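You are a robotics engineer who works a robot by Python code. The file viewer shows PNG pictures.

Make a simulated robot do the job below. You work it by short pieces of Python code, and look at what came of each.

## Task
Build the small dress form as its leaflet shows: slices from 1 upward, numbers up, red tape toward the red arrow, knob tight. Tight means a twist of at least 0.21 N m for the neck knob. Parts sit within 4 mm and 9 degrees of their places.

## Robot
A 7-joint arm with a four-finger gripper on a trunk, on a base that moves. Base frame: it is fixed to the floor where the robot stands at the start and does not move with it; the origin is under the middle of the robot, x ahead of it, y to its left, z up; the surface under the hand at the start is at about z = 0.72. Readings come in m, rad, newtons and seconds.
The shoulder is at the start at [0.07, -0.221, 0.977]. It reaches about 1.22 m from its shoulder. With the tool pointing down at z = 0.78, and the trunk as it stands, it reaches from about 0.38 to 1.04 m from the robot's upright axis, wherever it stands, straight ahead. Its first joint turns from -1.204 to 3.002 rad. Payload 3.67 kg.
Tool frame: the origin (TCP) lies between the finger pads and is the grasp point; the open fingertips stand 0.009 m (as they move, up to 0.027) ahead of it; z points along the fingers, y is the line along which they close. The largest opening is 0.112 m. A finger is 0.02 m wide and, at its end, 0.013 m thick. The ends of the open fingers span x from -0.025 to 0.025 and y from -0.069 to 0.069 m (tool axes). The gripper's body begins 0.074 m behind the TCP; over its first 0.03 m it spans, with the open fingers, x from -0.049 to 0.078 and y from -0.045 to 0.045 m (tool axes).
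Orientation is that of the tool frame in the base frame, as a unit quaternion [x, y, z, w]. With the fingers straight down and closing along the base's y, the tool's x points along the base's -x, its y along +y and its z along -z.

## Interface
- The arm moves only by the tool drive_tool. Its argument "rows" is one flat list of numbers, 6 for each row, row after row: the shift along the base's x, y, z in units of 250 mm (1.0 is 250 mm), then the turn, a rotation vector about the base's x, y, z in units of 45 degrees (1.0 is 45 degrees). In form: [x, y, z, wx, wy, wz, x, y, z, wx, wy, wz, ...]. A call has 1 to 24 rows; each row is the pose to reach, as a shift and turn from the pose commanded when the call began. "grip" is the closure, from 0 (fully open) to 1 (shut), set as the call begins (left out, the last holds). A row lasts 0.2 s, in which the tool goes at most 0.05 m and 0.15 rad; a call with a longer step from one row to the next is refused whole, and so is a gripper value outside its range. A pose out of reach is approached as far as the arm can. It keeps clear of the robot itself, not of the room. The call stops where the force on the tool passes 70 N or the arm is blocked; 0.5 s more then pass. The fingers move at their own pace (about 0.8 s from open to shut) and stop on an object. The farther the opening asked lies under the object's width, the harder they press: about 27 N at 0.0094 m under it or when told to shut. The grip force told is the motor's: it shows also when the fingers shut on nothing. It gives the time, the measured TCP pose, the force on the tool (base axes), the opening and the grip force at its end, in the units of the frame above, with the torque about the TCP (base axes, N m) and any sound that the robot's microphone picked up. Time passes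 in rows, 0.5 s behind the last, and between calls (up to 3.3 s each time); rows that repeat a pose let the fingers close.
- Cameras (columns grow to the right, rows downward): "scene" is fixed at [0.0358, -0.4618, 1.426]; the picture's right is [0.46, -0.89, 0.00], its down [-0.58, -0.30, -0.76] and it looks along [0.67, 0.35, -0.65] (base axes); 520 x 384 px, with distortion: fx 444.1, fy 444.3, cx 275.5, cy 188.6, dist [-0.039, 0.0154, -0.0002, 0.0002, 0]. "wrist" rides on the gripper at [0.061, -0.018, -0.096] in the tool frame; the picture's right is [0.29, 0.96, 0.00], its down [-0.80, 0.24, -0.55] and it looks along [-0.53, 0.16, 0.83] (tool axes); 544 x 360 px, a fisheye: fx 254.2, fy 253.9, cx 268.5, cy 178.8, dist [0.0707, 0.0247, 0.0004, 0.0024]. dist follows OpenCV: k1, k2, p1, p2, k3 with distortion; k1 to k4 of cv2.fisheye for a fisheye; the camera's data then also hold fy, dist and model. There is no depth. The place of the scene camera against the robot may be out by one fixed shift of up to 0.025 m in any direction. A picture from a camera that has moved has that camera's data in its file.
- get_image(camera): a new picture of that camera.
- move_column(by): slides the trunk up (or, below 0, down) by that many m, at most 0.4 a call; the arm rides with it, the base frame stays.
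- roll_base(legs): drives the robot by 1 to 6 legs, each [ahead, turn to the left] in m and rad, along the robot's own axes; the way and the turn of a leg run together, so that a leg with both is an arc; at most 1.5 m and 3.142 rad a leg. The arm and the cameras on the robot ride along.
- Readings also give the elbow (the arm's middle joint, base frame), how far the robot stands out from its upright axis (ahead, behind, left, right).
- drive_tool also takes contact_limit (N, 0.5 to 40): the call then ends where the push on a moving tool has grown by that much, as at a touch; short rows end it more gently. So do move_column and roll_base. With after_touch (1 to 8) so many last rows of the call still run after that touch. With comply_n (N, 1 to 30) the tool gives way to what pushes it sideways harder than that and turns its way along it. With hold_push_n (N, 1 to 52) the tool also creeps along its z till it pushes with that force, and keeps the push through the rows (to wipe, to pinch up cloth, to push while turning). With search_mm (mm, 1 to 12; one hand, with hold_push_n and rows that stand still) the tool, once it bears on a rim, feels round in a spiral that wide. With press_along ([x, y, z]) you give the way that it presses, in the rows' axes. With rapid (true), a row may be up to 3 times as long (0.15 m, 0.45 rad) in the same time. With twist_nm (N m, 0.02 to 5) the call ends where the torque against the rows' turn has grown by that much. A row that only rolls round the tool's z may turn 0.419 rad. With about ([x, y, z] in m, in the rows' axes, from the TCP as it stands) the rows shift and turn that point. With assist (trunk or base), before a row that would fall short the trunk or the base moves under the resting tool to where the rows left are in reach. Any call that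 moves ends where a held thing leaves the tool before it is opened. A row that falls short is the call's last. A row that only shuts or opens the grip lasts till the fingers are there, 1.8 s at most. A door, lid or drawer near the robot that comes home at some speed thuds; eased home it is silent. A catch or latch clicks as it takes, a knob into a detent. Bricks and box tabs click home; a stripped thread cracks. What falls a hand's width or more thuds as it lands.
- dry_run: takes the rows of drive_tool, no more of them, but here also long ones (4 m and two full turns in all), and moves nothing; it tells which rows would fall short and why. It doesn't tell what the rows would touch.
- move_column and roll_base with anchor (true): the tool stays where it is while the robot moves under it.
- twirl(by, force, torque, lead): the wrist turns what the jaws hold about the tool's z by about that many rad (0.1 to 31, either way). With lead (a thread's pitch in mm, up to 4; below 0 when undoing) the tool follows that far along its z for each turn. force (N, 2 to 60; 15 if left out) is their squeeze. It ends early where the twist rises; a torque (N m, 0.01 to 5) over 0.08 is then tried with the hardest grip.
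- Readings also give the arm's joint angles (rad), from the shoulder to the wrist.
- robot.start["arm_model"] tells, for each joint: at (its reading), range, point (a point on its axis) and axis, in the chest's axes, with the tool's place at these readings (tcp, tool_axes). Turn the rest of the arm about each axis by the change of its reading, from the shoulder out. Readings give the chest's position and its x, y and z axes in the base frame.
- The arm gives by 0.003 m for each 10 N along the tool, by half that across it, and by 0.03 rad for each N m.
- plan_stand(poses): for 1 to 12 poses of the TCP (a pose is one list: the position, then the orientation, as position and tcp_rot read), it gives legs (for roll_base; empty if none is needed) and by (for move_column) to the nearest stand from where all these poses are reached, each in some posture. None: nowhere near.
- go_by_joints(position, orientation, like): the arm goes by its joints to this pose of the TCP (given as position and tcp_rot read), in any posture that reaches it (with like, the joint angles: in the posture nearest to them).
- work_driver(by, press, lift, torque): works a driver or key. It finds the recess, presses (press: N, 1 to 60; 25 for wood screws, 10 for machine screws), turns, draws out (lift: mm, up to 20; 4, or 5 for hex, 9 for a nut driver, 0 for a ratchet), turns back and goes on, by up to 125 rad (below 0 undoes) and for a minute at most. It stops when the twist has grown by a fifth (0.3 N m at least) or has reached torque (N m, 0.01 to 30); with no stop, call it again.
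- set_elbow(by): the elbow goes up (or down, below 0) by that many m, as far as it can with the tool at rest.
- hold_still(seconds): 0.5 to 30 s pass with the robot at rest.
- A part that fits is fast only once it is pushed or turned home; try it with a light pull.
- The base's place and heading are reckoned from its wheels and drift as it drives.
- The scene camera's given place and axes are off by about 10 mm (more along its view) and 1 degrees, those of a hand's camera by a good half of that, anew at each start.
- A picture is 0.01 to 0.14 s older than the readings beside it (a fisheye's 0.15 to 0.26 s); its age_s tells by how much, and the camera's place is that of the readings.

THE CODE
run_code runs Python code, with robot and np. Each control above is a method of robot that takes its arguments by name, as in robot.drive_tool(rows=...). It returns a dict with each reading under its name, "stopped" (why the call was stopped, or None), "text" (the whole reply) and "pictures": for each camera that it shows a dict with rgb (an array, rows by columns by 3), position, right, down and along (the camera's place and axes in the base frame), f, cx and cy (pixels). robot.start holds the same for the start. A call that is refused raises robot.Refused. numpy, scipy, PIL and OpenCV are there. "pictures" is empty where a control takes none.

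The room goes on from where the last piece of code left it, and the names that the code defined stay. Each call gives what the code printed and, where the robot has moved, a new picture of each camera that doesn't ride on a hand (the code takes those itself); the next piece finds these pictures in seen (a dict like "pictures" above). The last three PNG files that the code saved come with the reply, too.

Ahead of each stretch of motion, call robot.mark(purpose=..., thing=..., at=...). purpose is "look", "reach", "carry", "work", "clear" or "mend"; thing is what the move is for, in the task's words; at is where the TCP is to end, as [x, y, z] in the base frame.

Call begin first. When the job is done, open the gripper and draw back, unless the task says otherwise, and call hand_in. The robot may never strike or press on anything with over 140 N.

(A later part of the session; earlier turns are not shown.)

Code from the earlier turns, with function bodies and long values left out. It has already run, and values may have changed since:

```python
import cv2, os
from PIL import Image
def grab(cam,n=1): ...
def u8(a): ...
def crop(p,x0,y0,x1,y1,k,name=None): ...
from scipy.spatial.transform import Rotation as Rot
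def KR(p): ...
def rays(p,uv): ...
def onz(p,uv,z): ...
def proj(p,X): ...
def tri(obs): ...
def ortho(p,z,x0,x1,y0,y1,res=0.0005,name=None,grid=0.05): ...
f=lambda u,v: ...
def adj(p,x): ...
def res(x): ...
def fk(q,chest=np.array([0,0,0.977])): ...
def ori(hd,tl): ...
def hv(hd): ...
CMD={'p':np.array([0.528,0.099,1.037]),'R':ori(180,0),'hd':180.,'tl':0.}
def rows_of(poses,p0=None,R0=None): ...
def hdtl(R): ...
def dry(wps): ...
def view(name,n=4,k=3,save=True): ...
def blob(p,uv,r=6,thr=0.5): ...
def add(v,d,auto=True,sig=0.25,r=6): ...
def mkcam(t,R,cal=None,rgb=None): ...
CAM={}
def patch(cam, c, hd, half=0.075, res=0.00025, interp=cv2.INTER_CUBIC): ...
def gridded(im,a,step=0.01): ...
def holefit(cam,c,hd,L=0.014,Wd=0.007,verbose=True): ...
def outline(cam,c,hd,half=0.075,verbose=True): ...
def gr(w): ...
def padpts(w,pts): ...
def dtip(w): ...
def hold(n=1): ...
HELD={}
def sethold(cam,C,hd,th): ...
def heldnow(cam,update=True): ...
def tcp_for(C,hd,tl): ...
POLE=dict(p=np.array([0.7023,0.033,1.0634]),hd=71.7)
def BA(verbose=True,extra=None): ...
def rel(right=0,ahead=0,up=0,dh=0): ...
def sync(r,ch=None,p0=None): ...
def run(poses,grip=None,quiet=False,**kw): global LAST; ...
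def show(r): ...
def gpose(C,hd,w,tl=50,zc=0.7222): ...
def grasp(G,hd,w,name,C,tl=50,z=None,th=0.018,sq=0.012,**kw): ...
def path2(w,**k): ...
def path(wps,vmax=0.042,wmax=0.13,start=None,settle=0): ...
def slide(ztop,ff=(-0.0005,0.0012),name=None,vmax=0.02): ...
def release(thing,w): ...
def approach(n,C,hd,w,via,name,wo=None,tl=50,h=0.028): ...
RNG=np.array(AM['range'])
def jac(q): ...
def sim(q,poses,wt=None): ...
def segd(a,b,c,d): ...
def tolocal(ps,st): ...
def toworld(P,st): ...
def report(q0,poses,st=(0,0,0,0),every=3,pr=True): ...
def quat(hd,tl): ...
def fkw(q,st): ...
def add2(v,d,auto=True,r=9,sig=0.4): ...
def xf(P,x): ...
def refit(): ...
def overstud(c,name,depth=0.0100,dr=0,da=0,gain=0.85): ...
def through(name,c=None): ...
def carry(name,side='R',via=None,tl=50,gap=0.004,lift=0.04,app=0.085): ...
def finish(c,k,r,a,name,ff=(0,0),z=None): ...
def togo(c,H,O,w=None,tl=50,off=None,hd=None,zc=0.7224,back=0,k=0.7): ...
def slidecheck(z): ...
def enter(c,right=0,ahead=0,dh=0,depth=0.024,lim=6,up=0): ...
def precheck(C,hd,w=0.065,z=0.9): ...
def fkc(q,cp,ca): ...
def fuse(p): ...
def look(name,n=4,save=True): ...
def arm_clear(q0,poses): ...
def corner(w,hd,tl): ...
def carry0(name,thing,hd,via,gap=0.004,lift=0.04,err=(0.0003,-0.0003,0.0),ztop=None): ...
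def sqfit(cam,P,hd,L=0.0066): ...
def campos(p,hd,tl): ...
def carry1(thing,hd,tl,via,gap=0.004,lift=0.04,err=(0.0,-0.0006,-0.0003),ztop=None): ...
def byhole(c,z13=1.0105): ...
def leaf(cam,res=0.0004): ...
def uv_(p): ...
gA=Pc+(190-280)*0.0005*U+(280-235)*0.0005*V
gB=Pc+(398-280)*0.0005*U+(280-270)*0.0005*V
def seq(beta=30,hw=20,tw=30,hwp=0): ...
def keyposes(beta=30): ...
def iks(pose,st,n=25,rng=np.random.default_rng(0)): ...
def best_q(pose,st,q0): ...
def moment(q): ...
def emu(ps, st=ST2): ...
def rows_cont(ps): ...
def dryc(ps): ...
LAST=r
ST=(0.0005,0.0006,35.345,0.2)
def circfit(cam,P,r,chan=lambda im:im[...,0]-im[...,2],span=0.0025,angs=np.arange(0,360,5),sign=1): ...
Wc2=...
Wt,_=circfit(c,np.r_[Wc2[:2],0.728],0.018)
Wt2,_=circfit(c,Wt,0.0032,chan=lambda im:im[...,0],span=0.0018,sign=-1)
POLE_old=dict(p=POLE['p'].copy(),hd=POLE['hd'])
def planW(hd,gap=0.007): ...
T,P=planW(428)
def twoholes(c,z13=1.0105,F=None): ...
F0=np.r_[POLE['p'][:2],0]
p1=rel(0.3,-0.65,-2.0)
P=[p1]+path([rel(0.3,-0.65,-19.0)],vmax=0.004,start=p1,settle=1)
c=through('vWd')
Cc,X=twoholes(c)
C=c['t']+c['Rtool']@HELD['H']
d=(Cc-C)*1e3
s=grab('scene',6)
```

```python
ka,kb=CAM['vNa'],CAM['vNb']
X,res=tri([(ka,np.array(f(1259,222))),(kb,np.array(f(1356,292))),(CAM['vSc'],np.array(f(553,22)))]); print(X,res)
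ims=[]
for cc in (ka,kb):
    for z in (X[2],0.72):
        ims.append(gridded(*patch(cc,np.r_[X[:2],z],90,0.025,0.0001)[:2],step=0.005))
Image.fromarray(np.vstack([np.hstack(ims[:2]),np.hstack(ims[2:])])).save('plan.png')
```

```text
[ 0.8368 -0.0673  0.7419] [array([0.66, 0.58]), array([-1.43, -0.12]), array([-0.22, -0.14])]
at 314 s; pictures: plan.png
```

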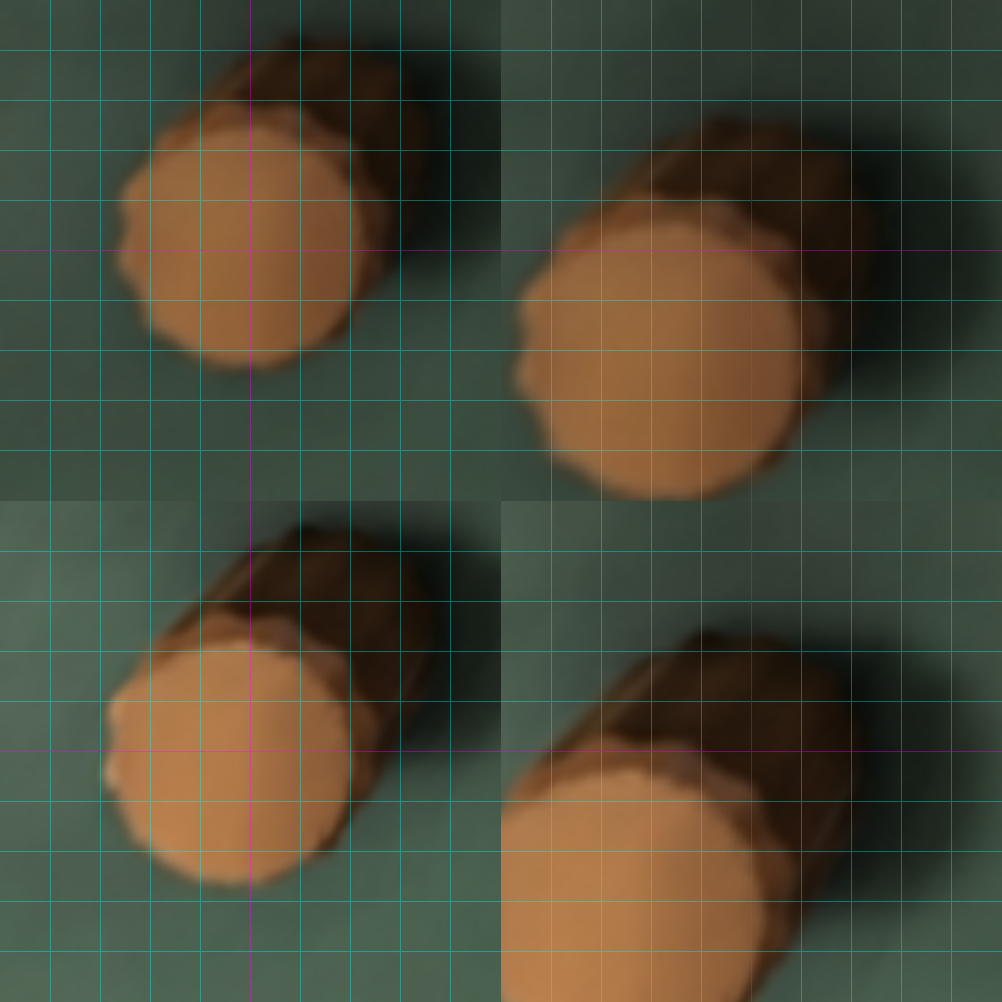

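```python
KN=Rot.from_euler('z',-0.42,degrees=True).apply(np.array([0.837,-0.067,0.745]))+[-0.0007,-0.0007,0]; print(KN)
q0=np.array(LAST['joint angles'])
for hd in (400,370,340):
    G=np.r_[KN[:2],0.7235+0.027]
    w=[rel(0,0,28),(F0+[0.075,-0.07,1.10],(428+hd)/2,18),(G+[0,-0.004,0.2],hd,2),(G+[0,0,0.03],hd,0),(G,hd,0)]
    w2=[(G+[0,0,0.2],hd,0),(F0+[0.07,-0.05,1.10],hd,0),(F0+[0,0,1.105],hd,0),(F0+[0,0,1.09],hd,0)]
    P=path(w); q,mf,me,mm=report(q0,P,ST,every=3,pr=(hd==370)); print(hd,len(P),np.round(q,2),'%.3f %.3f %.2f %.2f'%(mf,me,mm,moment(q)))
    q,mf,me,mm=report(q,path(w2,start=w[-1]),ST,pr=False); print('   ',np.round(q,2),'%.3f %.3f %.2f %.2f'%(mf,me,mm,moment(q)))
    dryc(w+w2+[(w2[-1][0],hd-k,0) for k in (45,90,135)])
```

```text
[ 0.8358 -0.0738  0.745 ]
400 15 [ 2.04  0.13 -0.55  1.79 -2.14  0.52 -1.39] 0.094 0.000 0.06 -3.15
    [ 2.57 -0.37 -0.68  2.11 -2.34  0.93 -1.11] 0.101 0.000 0.03 -1.78
every row is in reach
0 [0.705 0.032 1.11 ] 428 33 [ 2.9   0.13 -0.48  2.26 -2.07  0.57 -1.97] e0.000 elb [ 0.36 -0.12  1.67] wr [ 0.66 -0.08  1.3 ] fore 0.259 hand 0.046
3 [ 0.751 -0.018  1.109] 410 24 [ 2.78 -0.03 -0.61  2.18 -2.13  0.62 -1.63] e0.000 elb [ 0.36 -0.02  1.65] wr [ 0.69 -0.09  1.31] fore 0.273 hand 0.081
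6 [ 0.795 -0.054  1.081] 391 14 [ 2.56 -0.14 -0.75  2.06 -2.17  0.73 -1.24] e0.000 elb [0.41 0.07 1.6 ] wr [ 0.75 -0.08  1.3 ] fore 0.261 hand 0.125
9 [ 0.832 -0.076  0.987] 372 4 [ 2.3  -0.12 -0.81  1.92 -2.17  0.82 -0.89] e0.000 elb [0.5  0.12 1.5 ] wr [ 0.82 -0.08  1.21] fore 0.211 hand 0.163
12 [ 0.836 -0.076  0.865] 370 1 [ 2.13 -0.03 -0.73  1.86 -2.09  0.72 -0.89] e0.000 elb [0.56 0.12 1.43] wr [ 0.83 -0.08  1.09] fore 0.137 hand 0.168
15 [ 0.836 -0.074  0.759] 370 0 [ 2.    0.05 -0.63  1.79 -2.    0.61 -0.95] e0.000 elb [0.61 0.1  1.36] wr [ 0.84 -0.07  0.98] fore 0.084 hand 0.168
16 [ 0.836 -0.074  0.75 ] 370 0 [ 1.99  0.05 -0.62  1.79 -2.    0.6  -0.95] e0.000 elb [0.61 0.1  1.36] wr [ 0.84 -0.07  0.97] fore 0.081 hand 0.168
370 17 [ 1.99  0.05 -0.62  1.79 -2.    0.6  -0.95] 0.081 0.000 0.06 -3.02
    [ 2.55 -0.4  -0.71  2.11 -2.3   0.96 -0.62] 0.089 0.000 0.00 -1.73
every row is in reach
340 21 [ 1.94 -0.01 -0.69  1.79 -1.89  0.68 -0.48] 0.069 0.000 0.06 -2.91
    [ 2.55 -0.4  -0.71  2.11 -2.3   0.96 -0.1 ] 0.078 0.000 0.00 -1.73
would fall short: row 8 (row 8: the arm would meet the robot's body; short by 0.086 m and 0.0 rad; another posture of the arm reaches the last pose; with assist the robot looks for a place from which the rows are in reach)
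at 314 s; pictures: scene
```

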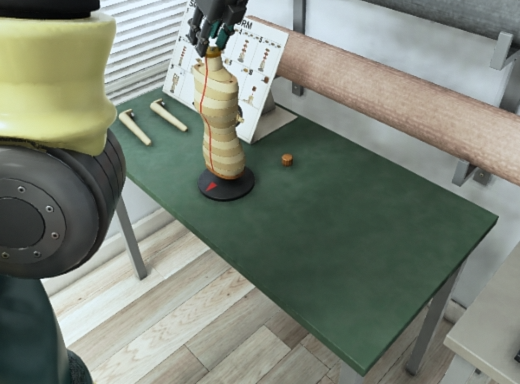

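```python
def sim(q,poses,wt=None):
    q=np.array(q,float); out=[]
    for p,hd,tl in poses:
        Rd=ori(hd,tl)
        for it in range(40):
            J,t,R=jac(q); e=np.r_[p-t,Rot.from_matrix(Rd@R.T).as_rotvec()]
            if np.linalg.norm(e)<2e-4: break
            m=np.minimum(q-RNG[:,0],RNG[:,1]-q); Wi=np.diag(np.clip(m/0.25,0.01,1))
            d=Wi@J.T@np.linalg.solve(J@Wi@J.T+2e-4*np.eye(6),e); d*=min(1,0.12/np.abs(d).max())
            q=np.clip(q+d,RNG[:,0],RNG[:,1])
        out.append((q.copy(),np.linalg.norm(e)))
    return out
def ev(q,w,start=None,pr=False,every=3):
    P=path(w,start=start,wmax=0.145); o=sim(q,tolocal(P,ST)); dq=np.abs(np.diff([q]+[x[0] for x in o],axis=0)).max()
    q2,mf,me,mm=report(q,P,ST,every=every,pr=pr); print('   n',len(P),np.round(q2,2),'fore %.3f err %.3f marg %.2f mom %.2f maxstep %.2f'%(mf,me,mm,moment(q2),dq)); return q2
G=np.r_[KN[:2],0.7235+0.027]
for hd in (430,450,470):
    print(hd)
    w=[rel(0,0,28),(F0+[0.075,-0.07,1.10],(428+hd)/2,18),(G+[0,-0.004,0.2],hd,2),(G+[0,0,0.03],hd,0),(G,hd,0)]
    q=ev(q0,w); w2=[(G+[0,0,0.2],hd,0),(F0+[0.07,-0.05,1.10],hd,0),(F0+[0,0,1.105],hd,0),(F0+[0,0,1.09],hd,0)]; q=ev(q,w2,w[-1])
for hd in (320,290):
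    print(hd)
    w=[rel(0,0,28),(F0+[0.06,-0.06,1.10],380,33),(G+[0,-0.004,0.24],345,15),(G+[0,0,0.08],hd,0),(G,hd,0)]
    q=ev(q0,w,pr=(hd==320)); w2=[(G+[0,0,0.2],hd-15,0),(F0+[0.07,-0.05,1.10],hd-40,0),(F0+[0,0,1.105],hd-50,0),(F0+[0,0,1.09],hd-50,0)]; q=ev(q,w2,w[-1]); dryc(w+w2)
```

```text
430
   n 14 [ 2.08  0.21 -0.47  1.79 -2.33  0.44 -1.78] fore 0.107 err 0.000 marg 0.06 mom -3.28 maxstep 0.11
   n 14 [ 2.63 -0.31 -0.61  2.11 -2.44  0.87 -1.55] fore 0.113 err 0.000 marg 0.09 mom -1.89 maxstep 0.06
450
   n 14 [ 2.11  0.26 -0.43  1.79 -2.47  0.4  -2.03] fore 0.114 err 0.000 marg 0.06 mom -3.36 maxstep 0.14
   n 14 [ 2.67 -0.25 -0.55  2.11 -2.52  0.83 -1.82] fore 0.120 err 0.000 marg 0.15 mom -1.98 maxstep 0.06
470
   n 15 [ 2.13  0.3  -0.39  1.79 -2.62  0.37 -2.25] fore 0.121 err 0.000 marg 0.06 mom -3.44 maxstep 0.15
   n 14 [ 2.71 -0.18 -0.49  2.11 -2.64  0.78 -2.07] fore 0.126 err 0.000 marg 0.16 mom -2.10 maxstep 0.06
320
0 [0.705 0.032 1.109] 428 33 [ 2.9   0.13 -0.48  2.27 -2.07  0.57 -1.98] e0.000 elb [ 0.36 -0.12  1.67] wr [ 0.66 -0.08  1.3 ] fore 0.258 hand 0.046
3 [0.729 0.002 1.111] 406 33 [ 2.91  0.08 -0.5   2.3  -1.87  0.41 -1.83] e0.000 elb [ 0.34 -0.1   1.67] wr [ 0.64 -0.08  1.3 ] fore 0.265 hand 0.060
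6 [ 0.758 -0.03   1.101] 382 33 [ 2.87  0.06 -0.5   2.3  -1.63  0.2  -1.69] e0.000 elb [ 0.35 -0.08  1.67] wr [ 0.65 -0.08  1.29] fore 0.252 hand 0.089
9 [ 0.811 -0.064  1.054] 360 25 [ 2.57 -0.13 -0.67  2.15 -1.87  0.38 -1.  ] e0.000 elb [0.41 0.07 1.6 ] wr [ 0.72 -0.06  1.25] fore 0.212 hand 0.131
12 [ 0.836 -0.078  0.97 ] 340 12 [ 2.26 -0.18 -0.82  1.98 -2.01  0.66 -0.44] e0.000 elb [0.48 0.15 1.49] wr [ 0.79 -0.06  1.19] fore 0.175 hand 0.148
15 [ 0.836 -0.074  0.862] 322 1 [ 2.07 -0.1  -0.8   1.86 -1.98  0.8  -0.1 ] e0.000 elb [0.55 0.15 1.4 ] wr [ 0.83 -0.07  1.08] fore 0.124 hand 0.165
18 [ 0.836 -0.074  0.758] 320 0 [ 1.94 -0.03 -0.71  1.79 -1.88  0.7  -0.14] e0.000 elb [0.6  0.14 1.34] wr [ 0.84 -0.07  0.98] fore 0.070 hand 0.168
19 [ 0.836 -0.074  0.75 ] 320 0 [ 1.93 -0.02 -0.7   1.79 -1.87  0.7  -0.14] e0.000 elb [0.6  0.14 1.33] wr [ 0.84 -0.07  0.97] fore 0.067 hand 0.168
   n 20 [ 1.93 -0.02 -0.7   1.79 -1.87  0.7  -0.14] fore 0.067 err 0.000 marg 0.06 mom -2.89 maxstep 0.31
   n 14 [ 2.55 -0.4  -0.71  2.11 -2.3   0.96  1.12] fore 0.076 err 0.000 marg 0.00 mom -1.73 maxstep 0.18
would fall short: row 7 (row 7: the arm would meet the robot's body; short by 0.022 m and 0.052 rad; another posture of the arm reaches the last pose; with assist the robot looks for a place from which the rows are in reach)
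290
   n 23 [ 1.88 -0.08 -0.78  1.79 -1.79  0.78  0.35] fore 0.055 err 0.000 marg 0.06 mom -2.79 maxstep 0.31
   n 14 [ 2.55 -0.4  -0.71  2.11 -2.3   0.96  1.65] fore 0.065 err 0.000 marg 0.00 mom -1.73 maxstep 0.20
would fall short: row 7 (row 7: the arm would meet the robot's body; short by 0.032 m and 0.087 rad; another posture of the arm reaches the last pose; with assist the robot looks for a place from which the rows are in reach)
at 314 s; pictures: scene
```

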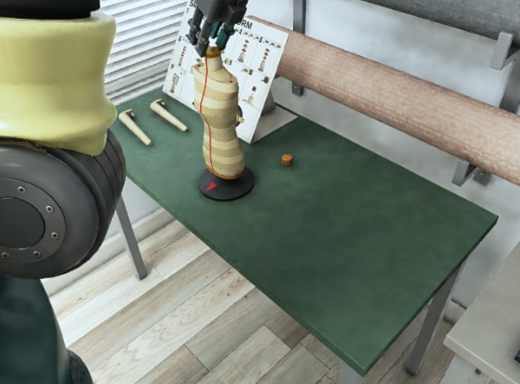

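```python
U=hv(POLE['hd']-90); V=hv(POLE['hd'])
gA=gA+[0.004,-0.0055,0]; gB=gB+[0.0035,-0.006,0]
hd=450
w=[rel(0,0,28),(F0+[0.075,-0.07,1.10],(428+hd)/2,18),(G+[0,-0.004,0.2],hd,2),(G+[0,0,0.03],hd,0),(G,hd,0)]
w2=[(G+[0,0,0.2],hd,0),(F0+[0.07,-0.05,1.10],hd,0),(F0+[0,0,1.105],hd,0),(F0+[0,0,1.09],hd,0)]
qk=ev(ev(q0,w),w2,w[-1])
for beta in (30,20):
    KP=keyposes(beta); print('beta',beta)
    for hs in (450,370):
        s0=(F0+[0,0,1.09],hs,0); qs=ev(qk,[s0],w2[-1]) if hs!=450 else qk
        wA=[(F0+[0,0.01,1.13],hs,0),(F0+[0.04,0.2,1.09],(hs+432)/2,-10),(KP['A'][0]+[0,0,0.12],432,-beta),(KP['A'][0],432,-beta)]
        qa=ev(qs,wA,s0)
        wL=[(KP['A'][0]+[-0.01,-0.01,0.12],430,-beta+5),(F0+[0.02,0.26,1.02],400,15),(KP['L'][0]+[0.015,0.05,0.14],350,85-beta),(KP['L'][0]+[0,0,0.1],342,90-beta),(KP['L'][0],342,90-beta)]
        ql=ev(qa,wL,wA[-1],pr=(hs==450 and beta==30))
        dryc(w[1::3]+w2[1::2]+wA+wL)
```

```text
n 14 [ 2.11  0.26 -0.43  1.79 -2.47  0.4  -2.03] fore 0.114 err 0.000 marg 0.06 mom -3.36 maxstep 0.14
   n 14 [ 2.67 -0.25 -0.55  2.11 -2.52  0.83 -1.82] fore 0.120 err 0.000 marg 0.15 mom -1.98 maxstep 0.06
beta 30
   n 17 [ 1.75 -0.39 -0.44  0.98 -2.86  1.3  -0.61] fore 0.268 err 0.019 marg 0.00 mom -0.85 maxstep 0.14
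0 [0.78  0.382 0.778] 432 -30 [ 1.78 -0.39 -0.43  1.01 -2.86  1.3  -0.62] e0.000 elb [0.47 0.29 1.25] wr [0.81 0.49 0.97] fore 0.360 hand 0.363
3 [0.766 0.367 0.9  ] 429 -22 [ 2.07 -0.38 -0.31  1.27 -2.85  1.2  -0.64] e0.000 elb [0.44 0.27 1.38] wr [0.8  0.45 1.11] fore 0.381 hand 0.345
6 [0.737 0.327 0.979] 415 -3 [ 2.38 -0.27 -0.15  1.65 -2.75  0.82 -0.54] e0.000 elb [0.41 0.18 1.52] wr [0.74 0.34 1.2 ] fore 0.337 hand 0.301
9 [0.721 0.285 1.022] 399 16 [ 2.58 -0.19 -0.08  1.94 -2.6   0.41 -0.48] e0.000 elb [0.38 0.11 1.59] wr [0.67 0.25 1.23] fore 0.279 hand 0.246
12 [0.72  0.246 1.051] 381 32 [ 2.69 -0.2  -0.05  2.13 -2.43  0.02 -0.36] e0.000 elb [0.34 0.09 1.62] wr [0.61 0.2  1.24] fore 0.265 hand 0.211
15 [0.719 0.202 1.071] 361 47 [ 2.72 -0.36 -0.07  2.24 -2.2  -0.24 -0.19] e0.000 elb [0.27 0.15 1.61] wr [0.56 0.2  1.22] fore 0.274 hand 0.175
18 [0.704 0.121 1.049] 343 59 [ 2.64 -0.4  -0.05  2.33 -1.92 -0.58 -0.14] e0.000 elb [0.28 0.18 1.58] wr [0.52 0.18 1.16] fore 0.253 hand 0.094
21 [0.702 0.115 0.943] 342 60 [ 2.39 -0.4  -0.07  2.31 -2.04 -0.72  0.11] e0.000 elb [0.36 0.23 1.5 ] wr [0.52 0.17 1.05] fore 0.234 hand 0.087
22 [0.702 0.115 0.935] 342 60 [ 2.37 -0.4  -0.07  2.3  -2.05 -0.73  0.13] e0.000 elb [0.36 0.23 1.5 ] wr [0.52 0.17 1.05] fore 0.234 hand 0.087
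   n 23 [ 2.37 -0.4  -0.07  2.3  -2.05 -0.73  0.13] fore 0.234 err 0.000 marg 0.00 mom -1.11 maxstep 0.17
would fall short: row 6, 7, 8, 9, 10, 11, 12, 13 (row 6: the arm would meet the robot's body; short by 0.035 m and 0.035 rad; another posture of the arm reaches the last pose; with assist the robot looks for a place from which the rows are in reach)
   n 12 [ 2.55 -0.4  -0.71  2.11 -2.31  0.96 -0.62] fore 0.248 err 0.000 marg 0.00 mom -1.74 maxstep 0.13
   n 17 [ 1.75 -0.39 -0.44  0.98 -2.86  1.3  -0.61] fore 0.268 err 0.013 marg 0.00 mom -0.85 maxstep 0.10
   n 23 [ 2.37 -0.4  -0.07  2.3  -2.05 -0.73  0.13] fore 0.234 err 0.000 marg 0.00 mom -1.11 maxstep 0.17
would fall short: row 11, 12, 13 (row 11: the arm would meet the robot's body; short by 0.1 m and 0.82 rad; another posture of the arm reaches the last pose; with assist the robot looks for a place from which the rows are in reach)
beta 20
   n 17 [ 1.83 -0.4  -0.4   1.16 -2.75  1.07 -0.7 ] fore 0.268 err 0.000 marg 0.00 mom -0.89 maxstep 0.14
   n 23 [ 2.29 -0.09  0.13  2.29 -2.05 -1.26 -0.01] fore 0.248 err 0.000 marg 0.00 mom -1.60 maxstep 0.37
would fall short: row 6, 7, 8, 9, 11, 12, 13 (row 6: the arm would meet the robot's body; short by 0.035 m and 0.035 rad; another posture of the arm reaches the last pose; with assist the robot looks for a place from which the rows are in reach)
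   n 12 [ 2.55 -0.4  -0.71  2.11 -2.31  0.96 -0.62] fore 0.248 err 0.000 marg 0.00 mom -1.74 maxstep 0.13
   n 17 [ 1.83 -0.4  -0.4   1.16 -2.75  1.07 -0.7 ] fore 0.268 err 0.000 marg 0.00 mom -0.89 maxstep 0.09
   n 23 [ 2.3  -0.4  -0.03  2.29  1.14  0.96 -2.99] fore 0.240 err 0.222 marg 0.00 mom -1.08 maxstep 0.89
would fall short: row 11, 12, 13 (row 11: the arm would meet the robot's body; short by 0.097 m and 0.89 rad; another posture of the arm reaches the last pose; with assist the robot looks for a place from which the rows are in reach)
at 314 s; pictures: scene
```

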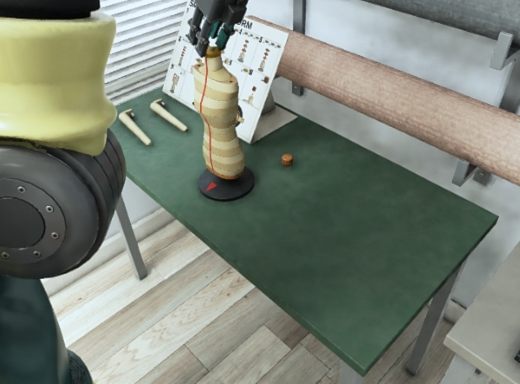

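```python
def ikq(pose,qs):
    return sim(qs,tolocal([pose]*4,ST))[-1]
qa=sim(q0,tolocal(path([rel(0,0,30)]),ST))[-1][0]; print(np.round(qa,2))
for hd,z in ((300,1.05),(270,1.02)):
    pose=(np.r_[KN[:2]+[0,-0.005],z],hd,0); qb,e=ikq(pose,np.array([2.7,0.48,-0.27,1.9,-0.45,-0.7,-1.42-(hd-290)/57.3])); print(hd,np.round(qb,2),e)
    for s in np.linspace(0,1,11):
        t,R,P_,_=fk(qa+s*(qb-qa)); Rz=Rot.from_euler('z',ST[2],degrees=True).as_matrix(); R=Rz@R; t=toworld(t,ST); tip=t+0.027*R[:,2]
        print('  ',np.round(t,3),np.round(R[:,2],2),'hd %.0f'%np.degrees(np.arctan2(R[1,0],R[0,0])),'tip-form %.3f'%segd(tip,t-0.1*R[:,2],F0+[0,0,0.9],POLE['p']))
```

```text
[ 2.91  0.11 -0.49  2.26 -2.08  0.6  -1.95]
300 [ 2.75  0.49 -0.29  1.85 -0.45 -0.8  -1.63] 9.548461401128077e-06
   [0.705 0.032 1.119] [ 0.2   0.5  -0.84] hd 68 tip-form 0.039
   [0.756 0.029 1.124] [ 0.35  0.48 -0.8 ] hd 56 tip-form 0.076
   [0.801 0.018 1.127] [ 0.47  0.41 -0.78] hd 42 tip-form 0.119
   [0.838 0.    1.127] [ 0.56  0.32 -0.76] hd 27 tip-form 0.152
   [ 0.865 -0.022  1.122] [ 0.6   0.22 -0.77] hd 12 tip-form 0.176
   [ 0.882 -0.045  1.113] [ 0.59  0.11 -0.8 ] hd -3 tip-form 0.191
   [ 0.888 -0.065  1.1  ] [ 0.54  0.02 -0.84] hd -17 tip-form 0.200
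   [ 0.884 -0.08   1.085] [ 0.45 -0.05 -0.89] hd -30 tip-form 0.202
   [ 0.873 -0.088  1.07 ] [ 0.32 -0.07 -0.94] hd -41 tip-form 0.199
   [ 0.856 -0.088  1.057] [ 0.17 -0.06 -0.98] hd -51 tip-form 0.189
   [ 0.836 -0.079  1.05 ] [-0.  0. -1.] hd -60 tip-form 0.171
270 [ 2.71  0.5  -0.29  1.86 -0.46 -0.75 -1.1 ] 1.4350546110248708e-06
   [0.705 0.032 1.119] [ 0.2   0.5  -0.84] hd 68 tip-form 0.039
   [0.755 0.03  1.121] [ 0.35  0.48 -0.81] hd 52 tip-form 0.074
   [0.799 0.02  1.121] [ 0.46  0.42 -0.78] hd 35 tip-form 0.113
   [0.835 0.003 1.118] [ 0.54  0.33 -0.77] hd 16 tip-form 0.144
   [ 0.862 -0.018  1.11 ] [ 0.58  0.23 -0.78] hd -3 tip-form 0.167
   [ 0.879 -0.04   1.098] [ 0.58  0.13 -0.81] hd -21 tip-form 0.181
   [ 0.885 -0.061  1.082] [ 0.53  0.04 -0.85] hd -36 tip-form 0.189
   [ 0.883 -0.076  1.064] [ 0.44 -0.03 -0.9 ] hd -51 tip-form 0.192
   [ 0.872 -0.085  1.046] [ 0.31 -0.06 -0.95] hd -64 tip-form 0.190
   [ 0.856 -0.086  1.031] [ 0.16 -0.05 -0.99] hd -77 tip-form 0.183
   [ 0.836 -0.079  1.02 ] [-0.  0. -1.] hd -90 tip-form 0.171
at 314 s; pictures: none, as the robot has not moved
```

```python
robot.mark(purpose='clear',thing='washer',at=[float(v) for v in rel(0,0,30)[0]])
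run(hold(1),grip=gr(0.046),quiet=True); run(path([rel(0,0,30)],vmax=0.03),quiet=True)
s=grab('scene',6); crop(s,180,10,260,90,11,'sc0.png'); cW=look('vWe',n=6,save=False)
robot.mark(purpose='reach',thing='knob',at=[float(v) for v in G])
pose=(np.r_[KN[:2]+[0,-0.005],1.02],270,0)
r=robot.go_by_joints(position=[float(v) for v in pose[0]],orientation=[float(v) for v in Rot.from_matrix(ori(270,0)).as_quat()],like=[float(v) for v in qb]); LAST=r
CMD.update(p=pose[0].copy(),hd=270,tl=0,R=ori(270,0)); show(r)
if not r['stopped'] and r['joint angles'][4]>-1.0:
    P=path([(G+[0,-0.001,0.07],258,0),(G+[0,0,0.034],258,0,0.03)],settle=1); report(np.array(r['joint angles']),P,ST,every=4)
    run(P); c=look('vKa',n=8)
    Image.fromarray(np.hstack([gridded(*patch(c,np.r_[KN[:2],z],258,0.025,0.0001)[:2],step=0.005) for z in (0.745,0.72)])).save('plan.png')
```

```text
vWe fused-cmd mm [ 0.7 -0.6 -0.4] deg [ 0.26 -0.11 -0.33] fk [ 1.3 -0.4 -1.1] lean [0.0004, -0.0002]
t 318.8 stop None p [ 0.8352 -0.077   1.0194] err [-0.6  1.8 -0.6] hd 270.00 tl -0.24 roll -0.08 F [-0.1, 0.1, 0.3] T [0.01, -0.02, -0.02] w 0.0466 gf 0.0
   q [2.712, 0.503, -0.283, 1.864, -0.461, -0.747, -1.094] elb [0.5166, -0.2246, 1.5704] ch 1.1767 {}
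0 [ 0.836 -0.079  1.   ] 268 0 [ 2.68  0.5  -0.29  1.87 -0.45 -0.71 -1.07] e0.000 elb [ 0.53 -0.22  1.56] wr [ 0.84 -0.08  1.22] fore 0.233 hand 0.171
4 [ 0.836 -0.075  0.841] 258 0 [ 2.39  0.52 -0.25  1.84 -0.42 -0.46 -0.92] e0.000 elb [ 0.61 -0.17  1.48] wr [ 0.84 -0.08  1.06] fore 0.163 hand 0.169
8 [ 0.836 -0.074  0.784] 258 0 [ 2.28  0.54 -0.22  1.81 -0.42 -0.39 -0.91] e0.000 elb [ 0.64 -0.15  1.44] wr [ 0.84 -0.07  1.01] fore 0.153 hand 0.168
t 320.7 stop None p [ 0.8366 -0.0731  0.7835] err [ 0.8  0.7 -1. ] hd 257.91 tl -0.22 roll 0.27 F [0.1, -0.2, 0.1] T [-0.01, 0.02, -0.01] w 0.0466 gf 0.1
   q [2.278, 0.536, -0.218, 1.806, -0.414, -0.4, -0.915] elb [0.6367, -0.1536, 1.4379] ch 1.1767 {"joints allow a turn about the tool's z of": [5.236, -2.618]}
vKa fused-cmd mm [ 1.   0.2 -0.3] deg [ 0.22  0.25 -0.01] fk [-0.8 -1.7 -2.3] lean [0.0006, -0.0004]
at 321 s; pictures: scene, sc0.png, vKa.png, plan.png
```

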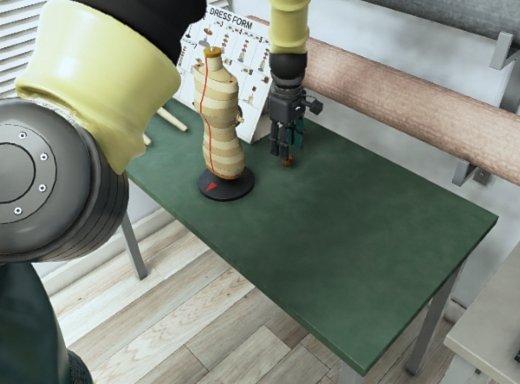

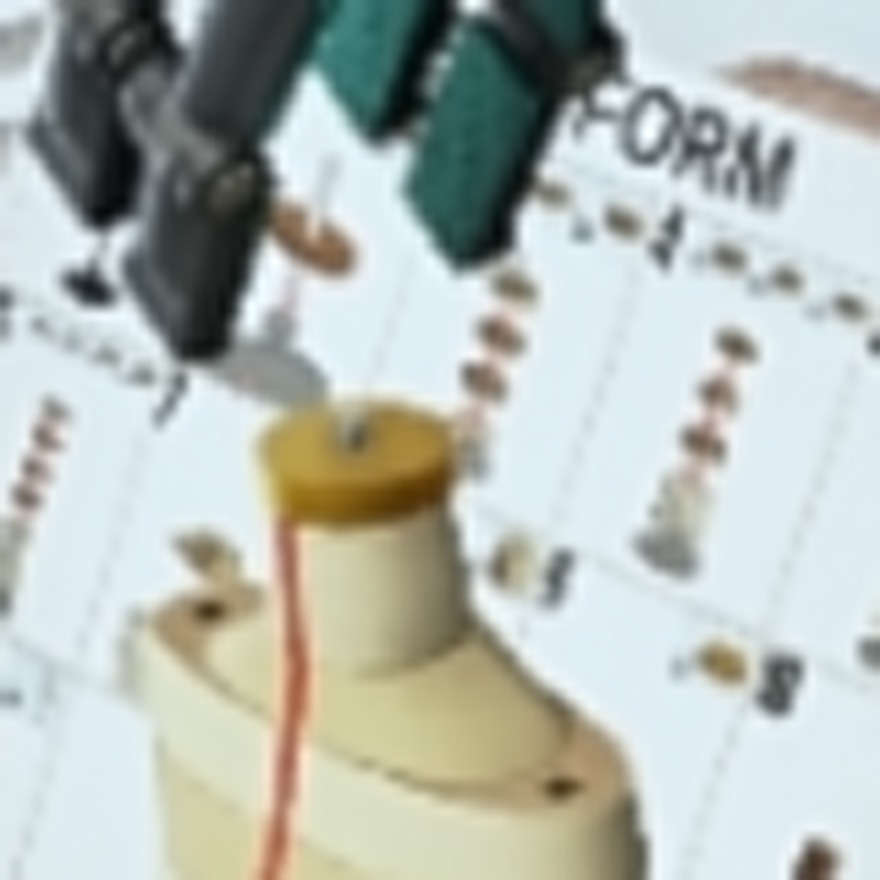

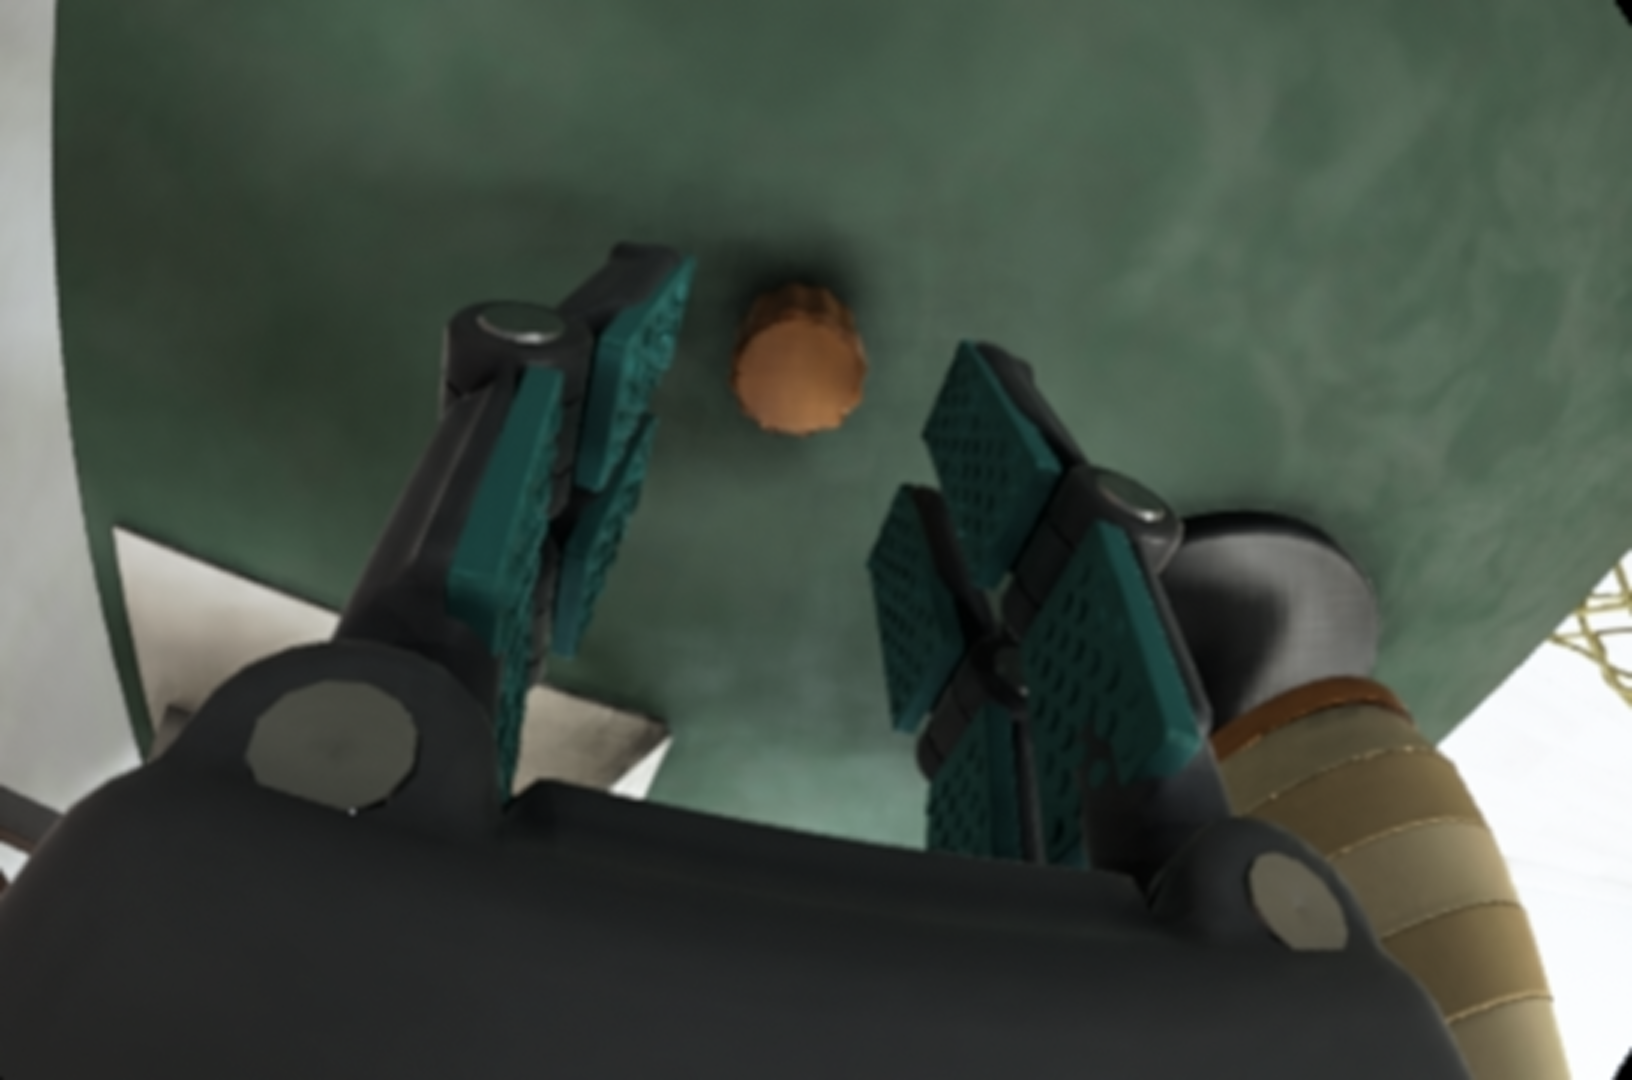

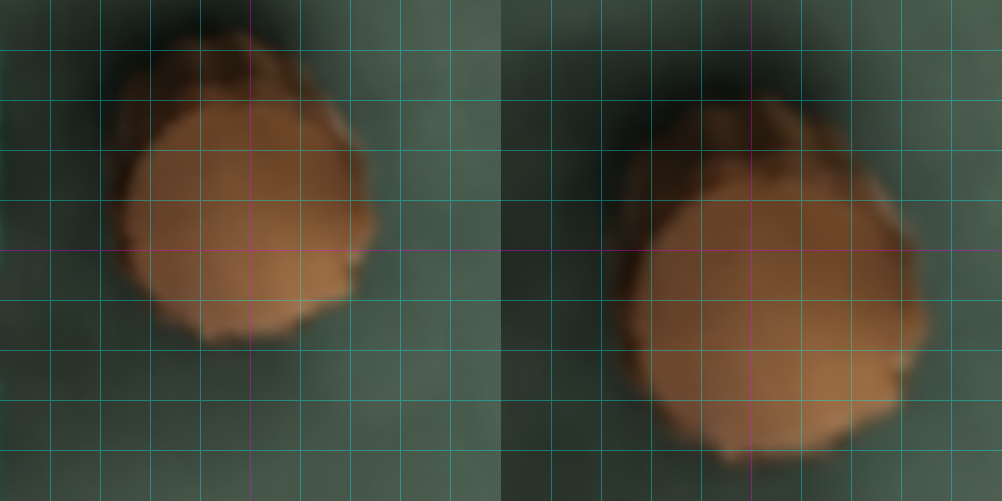

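```python
KN2=KN+0.002*hv(258)-0.0002*hv(168); e=c['t']-CMD['p']
G=np.r_[KN2[:2],0.7245+0.027]-e*[0.7,0.7,0.5]; print(G,CMD['p'])
r=run(path([(G,258,0)],vmax=0.012),quiet=True)
if not r['stopped'] and np.linalg.norm(r['force'])<3:
    run(hold(1),grip=gr(0.014)); c=look('vKb',n=8)
    Image.fromarray(np.hstack([gridded(*patch(c,np.r_[c['t'][:2],z],258,0.025,0.0001)[:2],step=0.005) for z in (0.742,0.72)])).save('plan.png')
else: show(r)
```

```text
[ 0.8349 -0.076   0.7517] [ 0.8358 -0.0738  0.7845]
t 322.8 stop None p [ 0.835  -0.0757  0.7511] err [ 0.1  0.3 -0.6] hd 257.98 tl 0.32 roll -0.03 F [1.2, -0.2, -0.2] T [0.01, 0.02, -0.01] w 0.0257 gf 26.7
   q [2.213, 0.536, -0.206, 1.791, -0.417, -0.358, -0.908] elb [0.6496, -0.1453, 1.4121] ch 1.1756 {'mean force': [0.13, -0.1, -0.08], "joints allow a turn about the tool's z of": [5.236, -2.618]}
vKb fused-cmd mm [-0.2  0.1 -0.2] deg [-0.28  0.15  0.02] fk [ 0.2 -0.9  0. ] lean [0.0006, -0.0006]
at 323 s; pictures: scene, vKb.png, plan.png
```

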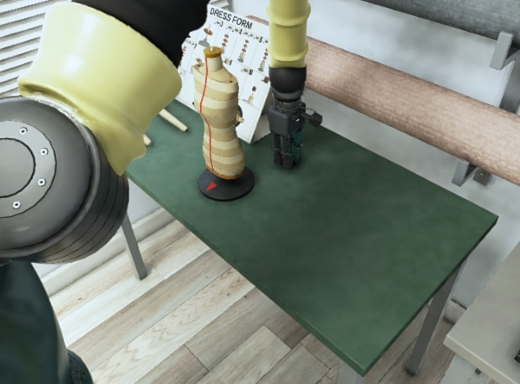

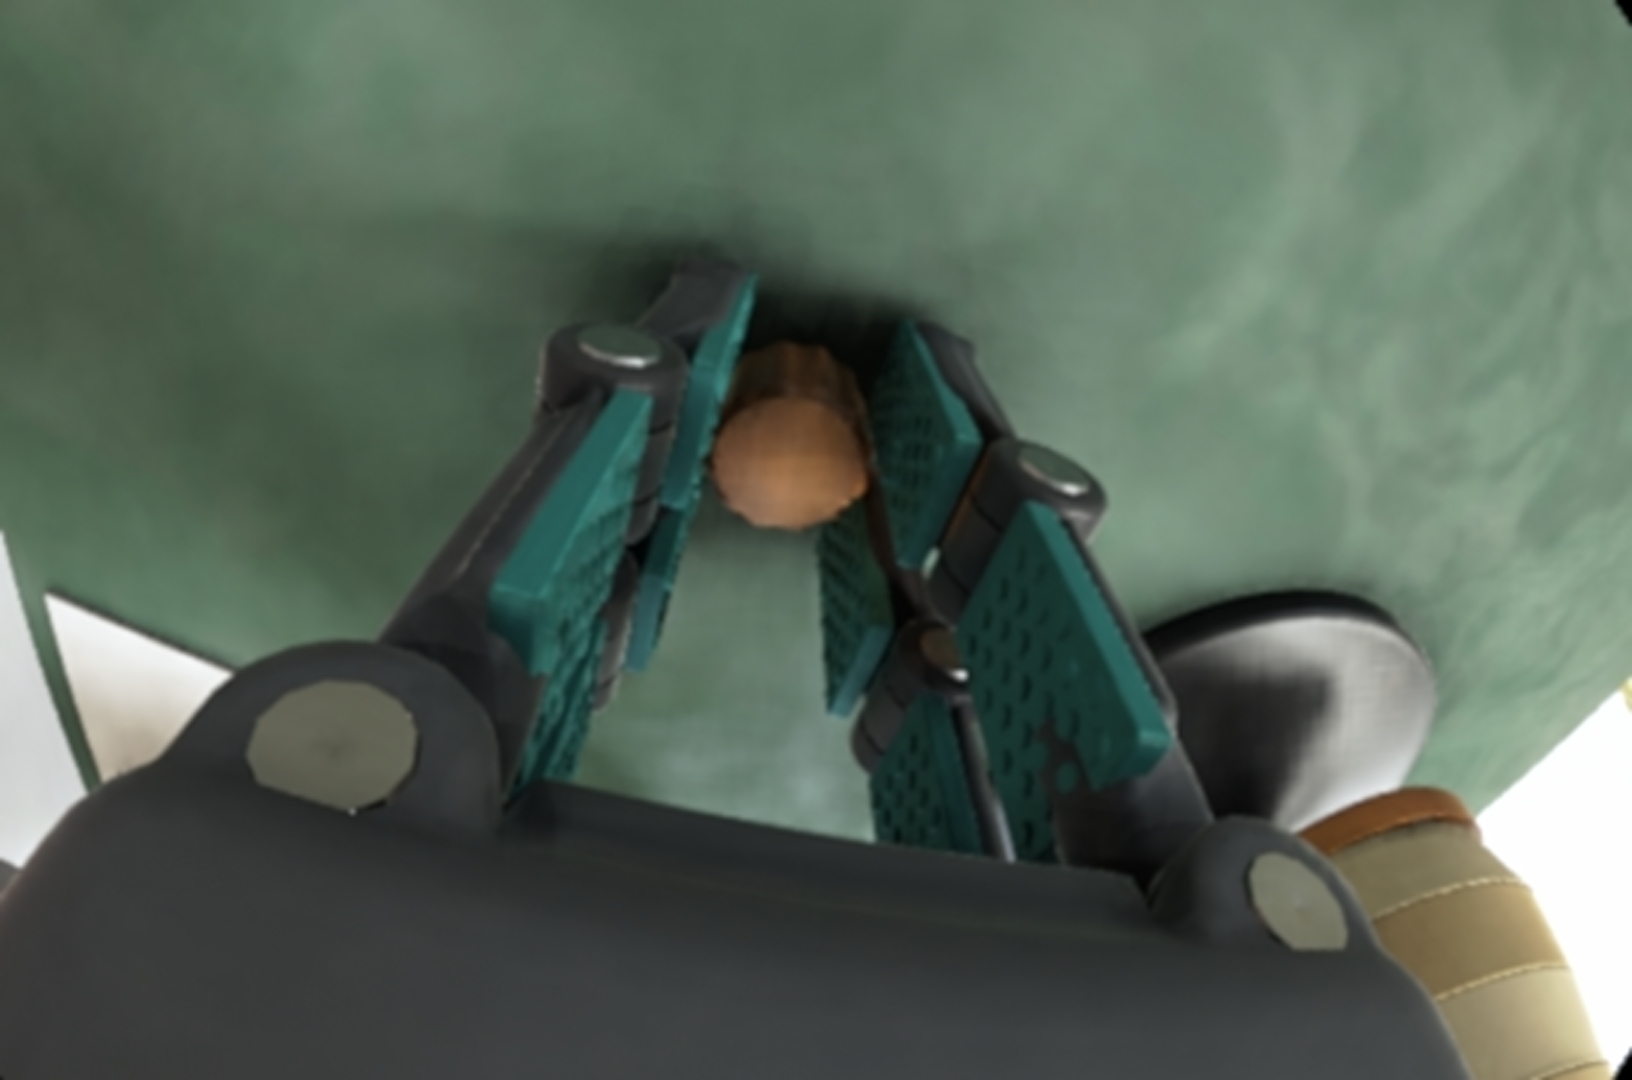

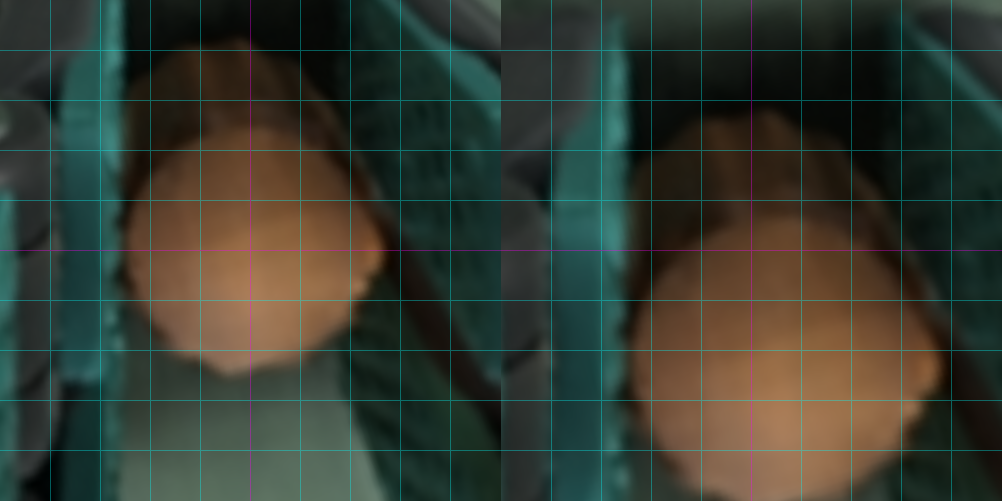

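```python
sethold(c,np.r_[c['t'][:2],0.742]+0.0002*hv(258)+0.0001*hv(168),258,0.022); HELD['H'][:2]=[0.0002,0.0001]
P=carry1('knob',252,0,[((0.825,-0.07,0.98),256,0),((0.775,-0.025,1.10),253,0)],gap=0.0035,err=(0.0,-0.0003,-0.0005),ztop=1.082)
report(np.array(LAST['joint angles']),P,ST,every=4)
run(P); c=look('vKc',n=8)
def formrel(c):
    Cc,X=twoholes(c); C=c['t']+c['Rtool']@HELD['H']
    for nm,Y in (('both',Cc),('near',X[1][0]+0.0513*V)):
        d=(Y-C)*1e3; print(nm,'form rel held: right %.2f ahead %.2f'%(d@hv(CMD['hd']-90),d@hv(CMD['hd'])))
    print('held bottom z',C[2]-HELD['th'])
formrel(c)
s=grab('scene',6); crop(s,180,0,260,80,11,'sc.png')
```

```text
held {'H': array([0.0001, 0.0001, 0.0095]), 'ax': array([1.    , 0.0004, 0.0053]), 'n': array([ 0.0053,  0.0016, -1.    ]), 'th': 0.022, 'dz': np.float64(-0.016312351458465102)}
0 [ 0.835 -0.076  0.766] 258 0 [ 2.24  0.54 -0.21  1.8  -0.42 -0.37 -0.91] e0.000 elb [ 0.64 -0.15  1.42] wr [ 0.83 -0.08  0.99] fore 0.152 hand 0.169
4 [ 0.83  -0.073  0.919] 257 0 [ 2.53  0.49 -0.29  1.88 -0.4  -0.56 -0.91] e0.000 elb [ 0.57 -0.18  1.53] wr [ 0.83 -0.07  1.14] fore 0.180 hand 0.163
8 [ 0.798 -0.045  1.073] 254 0 [ 2.78  0.37 -0.3   1.93 -0.33 -0.77 -0.86] e0.000 elb [ 0.47 -0.19  1.61] wr [ 0.8  -0.04  1.29] fore 0.260 hand 0.121
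12 [0.708 0.023 1.11 ] 252 0 [ 2.88  0.23 -0.21  2.08 -0.24 -0.76 -0.73] e0.000 elb [ 0.39 -0.15  1.65] wr [0.71 0.02 1.33] fore 0.268 hand 0.047
16 [0.702 0.028 1.099] 252 0 [ 2.87  0.23 -0.2   2.1  -0.24 -0.73 -0.72] e0.000 elb [ 0.4  -0.14  1.65] wr [0.7  0.03 1.32] fore 0.257 hand 0.035
t 326.2 stop None p [0.702  0.0277 1.0991] err [ 0.2 -0.4 -0.2] hd 252.02 tl -0.23 roll 0.12 F [-0.5, -0.6, 0.1] T [0.01, -0.01, 0.01] w 0.0257 gf 26.9
   q [2.869, 0.232, -0.199, 2.1, -0.241, -0.74, -0.721] elb [0.399, -0.1451, 1.6508] ch 1.1756 {"joints allow a turn about the tool's z of": [2.094, -2.967]}
vKc fused-cmd mm [ 0.3 -0.9 -0.4] deg [0.21 0.04 0.09] fk [ 0.3 -1.3 -0.4] lean [0.0003, -0.0003]
holes [array([ 0.8016, -0.1785,  1.0105]), array([ 0.6865, -0.0221,  1.0105])] sizes [array([545.52,   7.95]), array([6.15, 6.43])] centre [ 0.744  -0.1003  1.0105] dist 194.17 hd -53.66
both form rel held: right -79.37 ahead 108.10
near form rel held: right -0.67 ahead 0.20
held bottom z 1.0674383340620905
at 326 s; pictures: scene, vKc.png, sc.png
```

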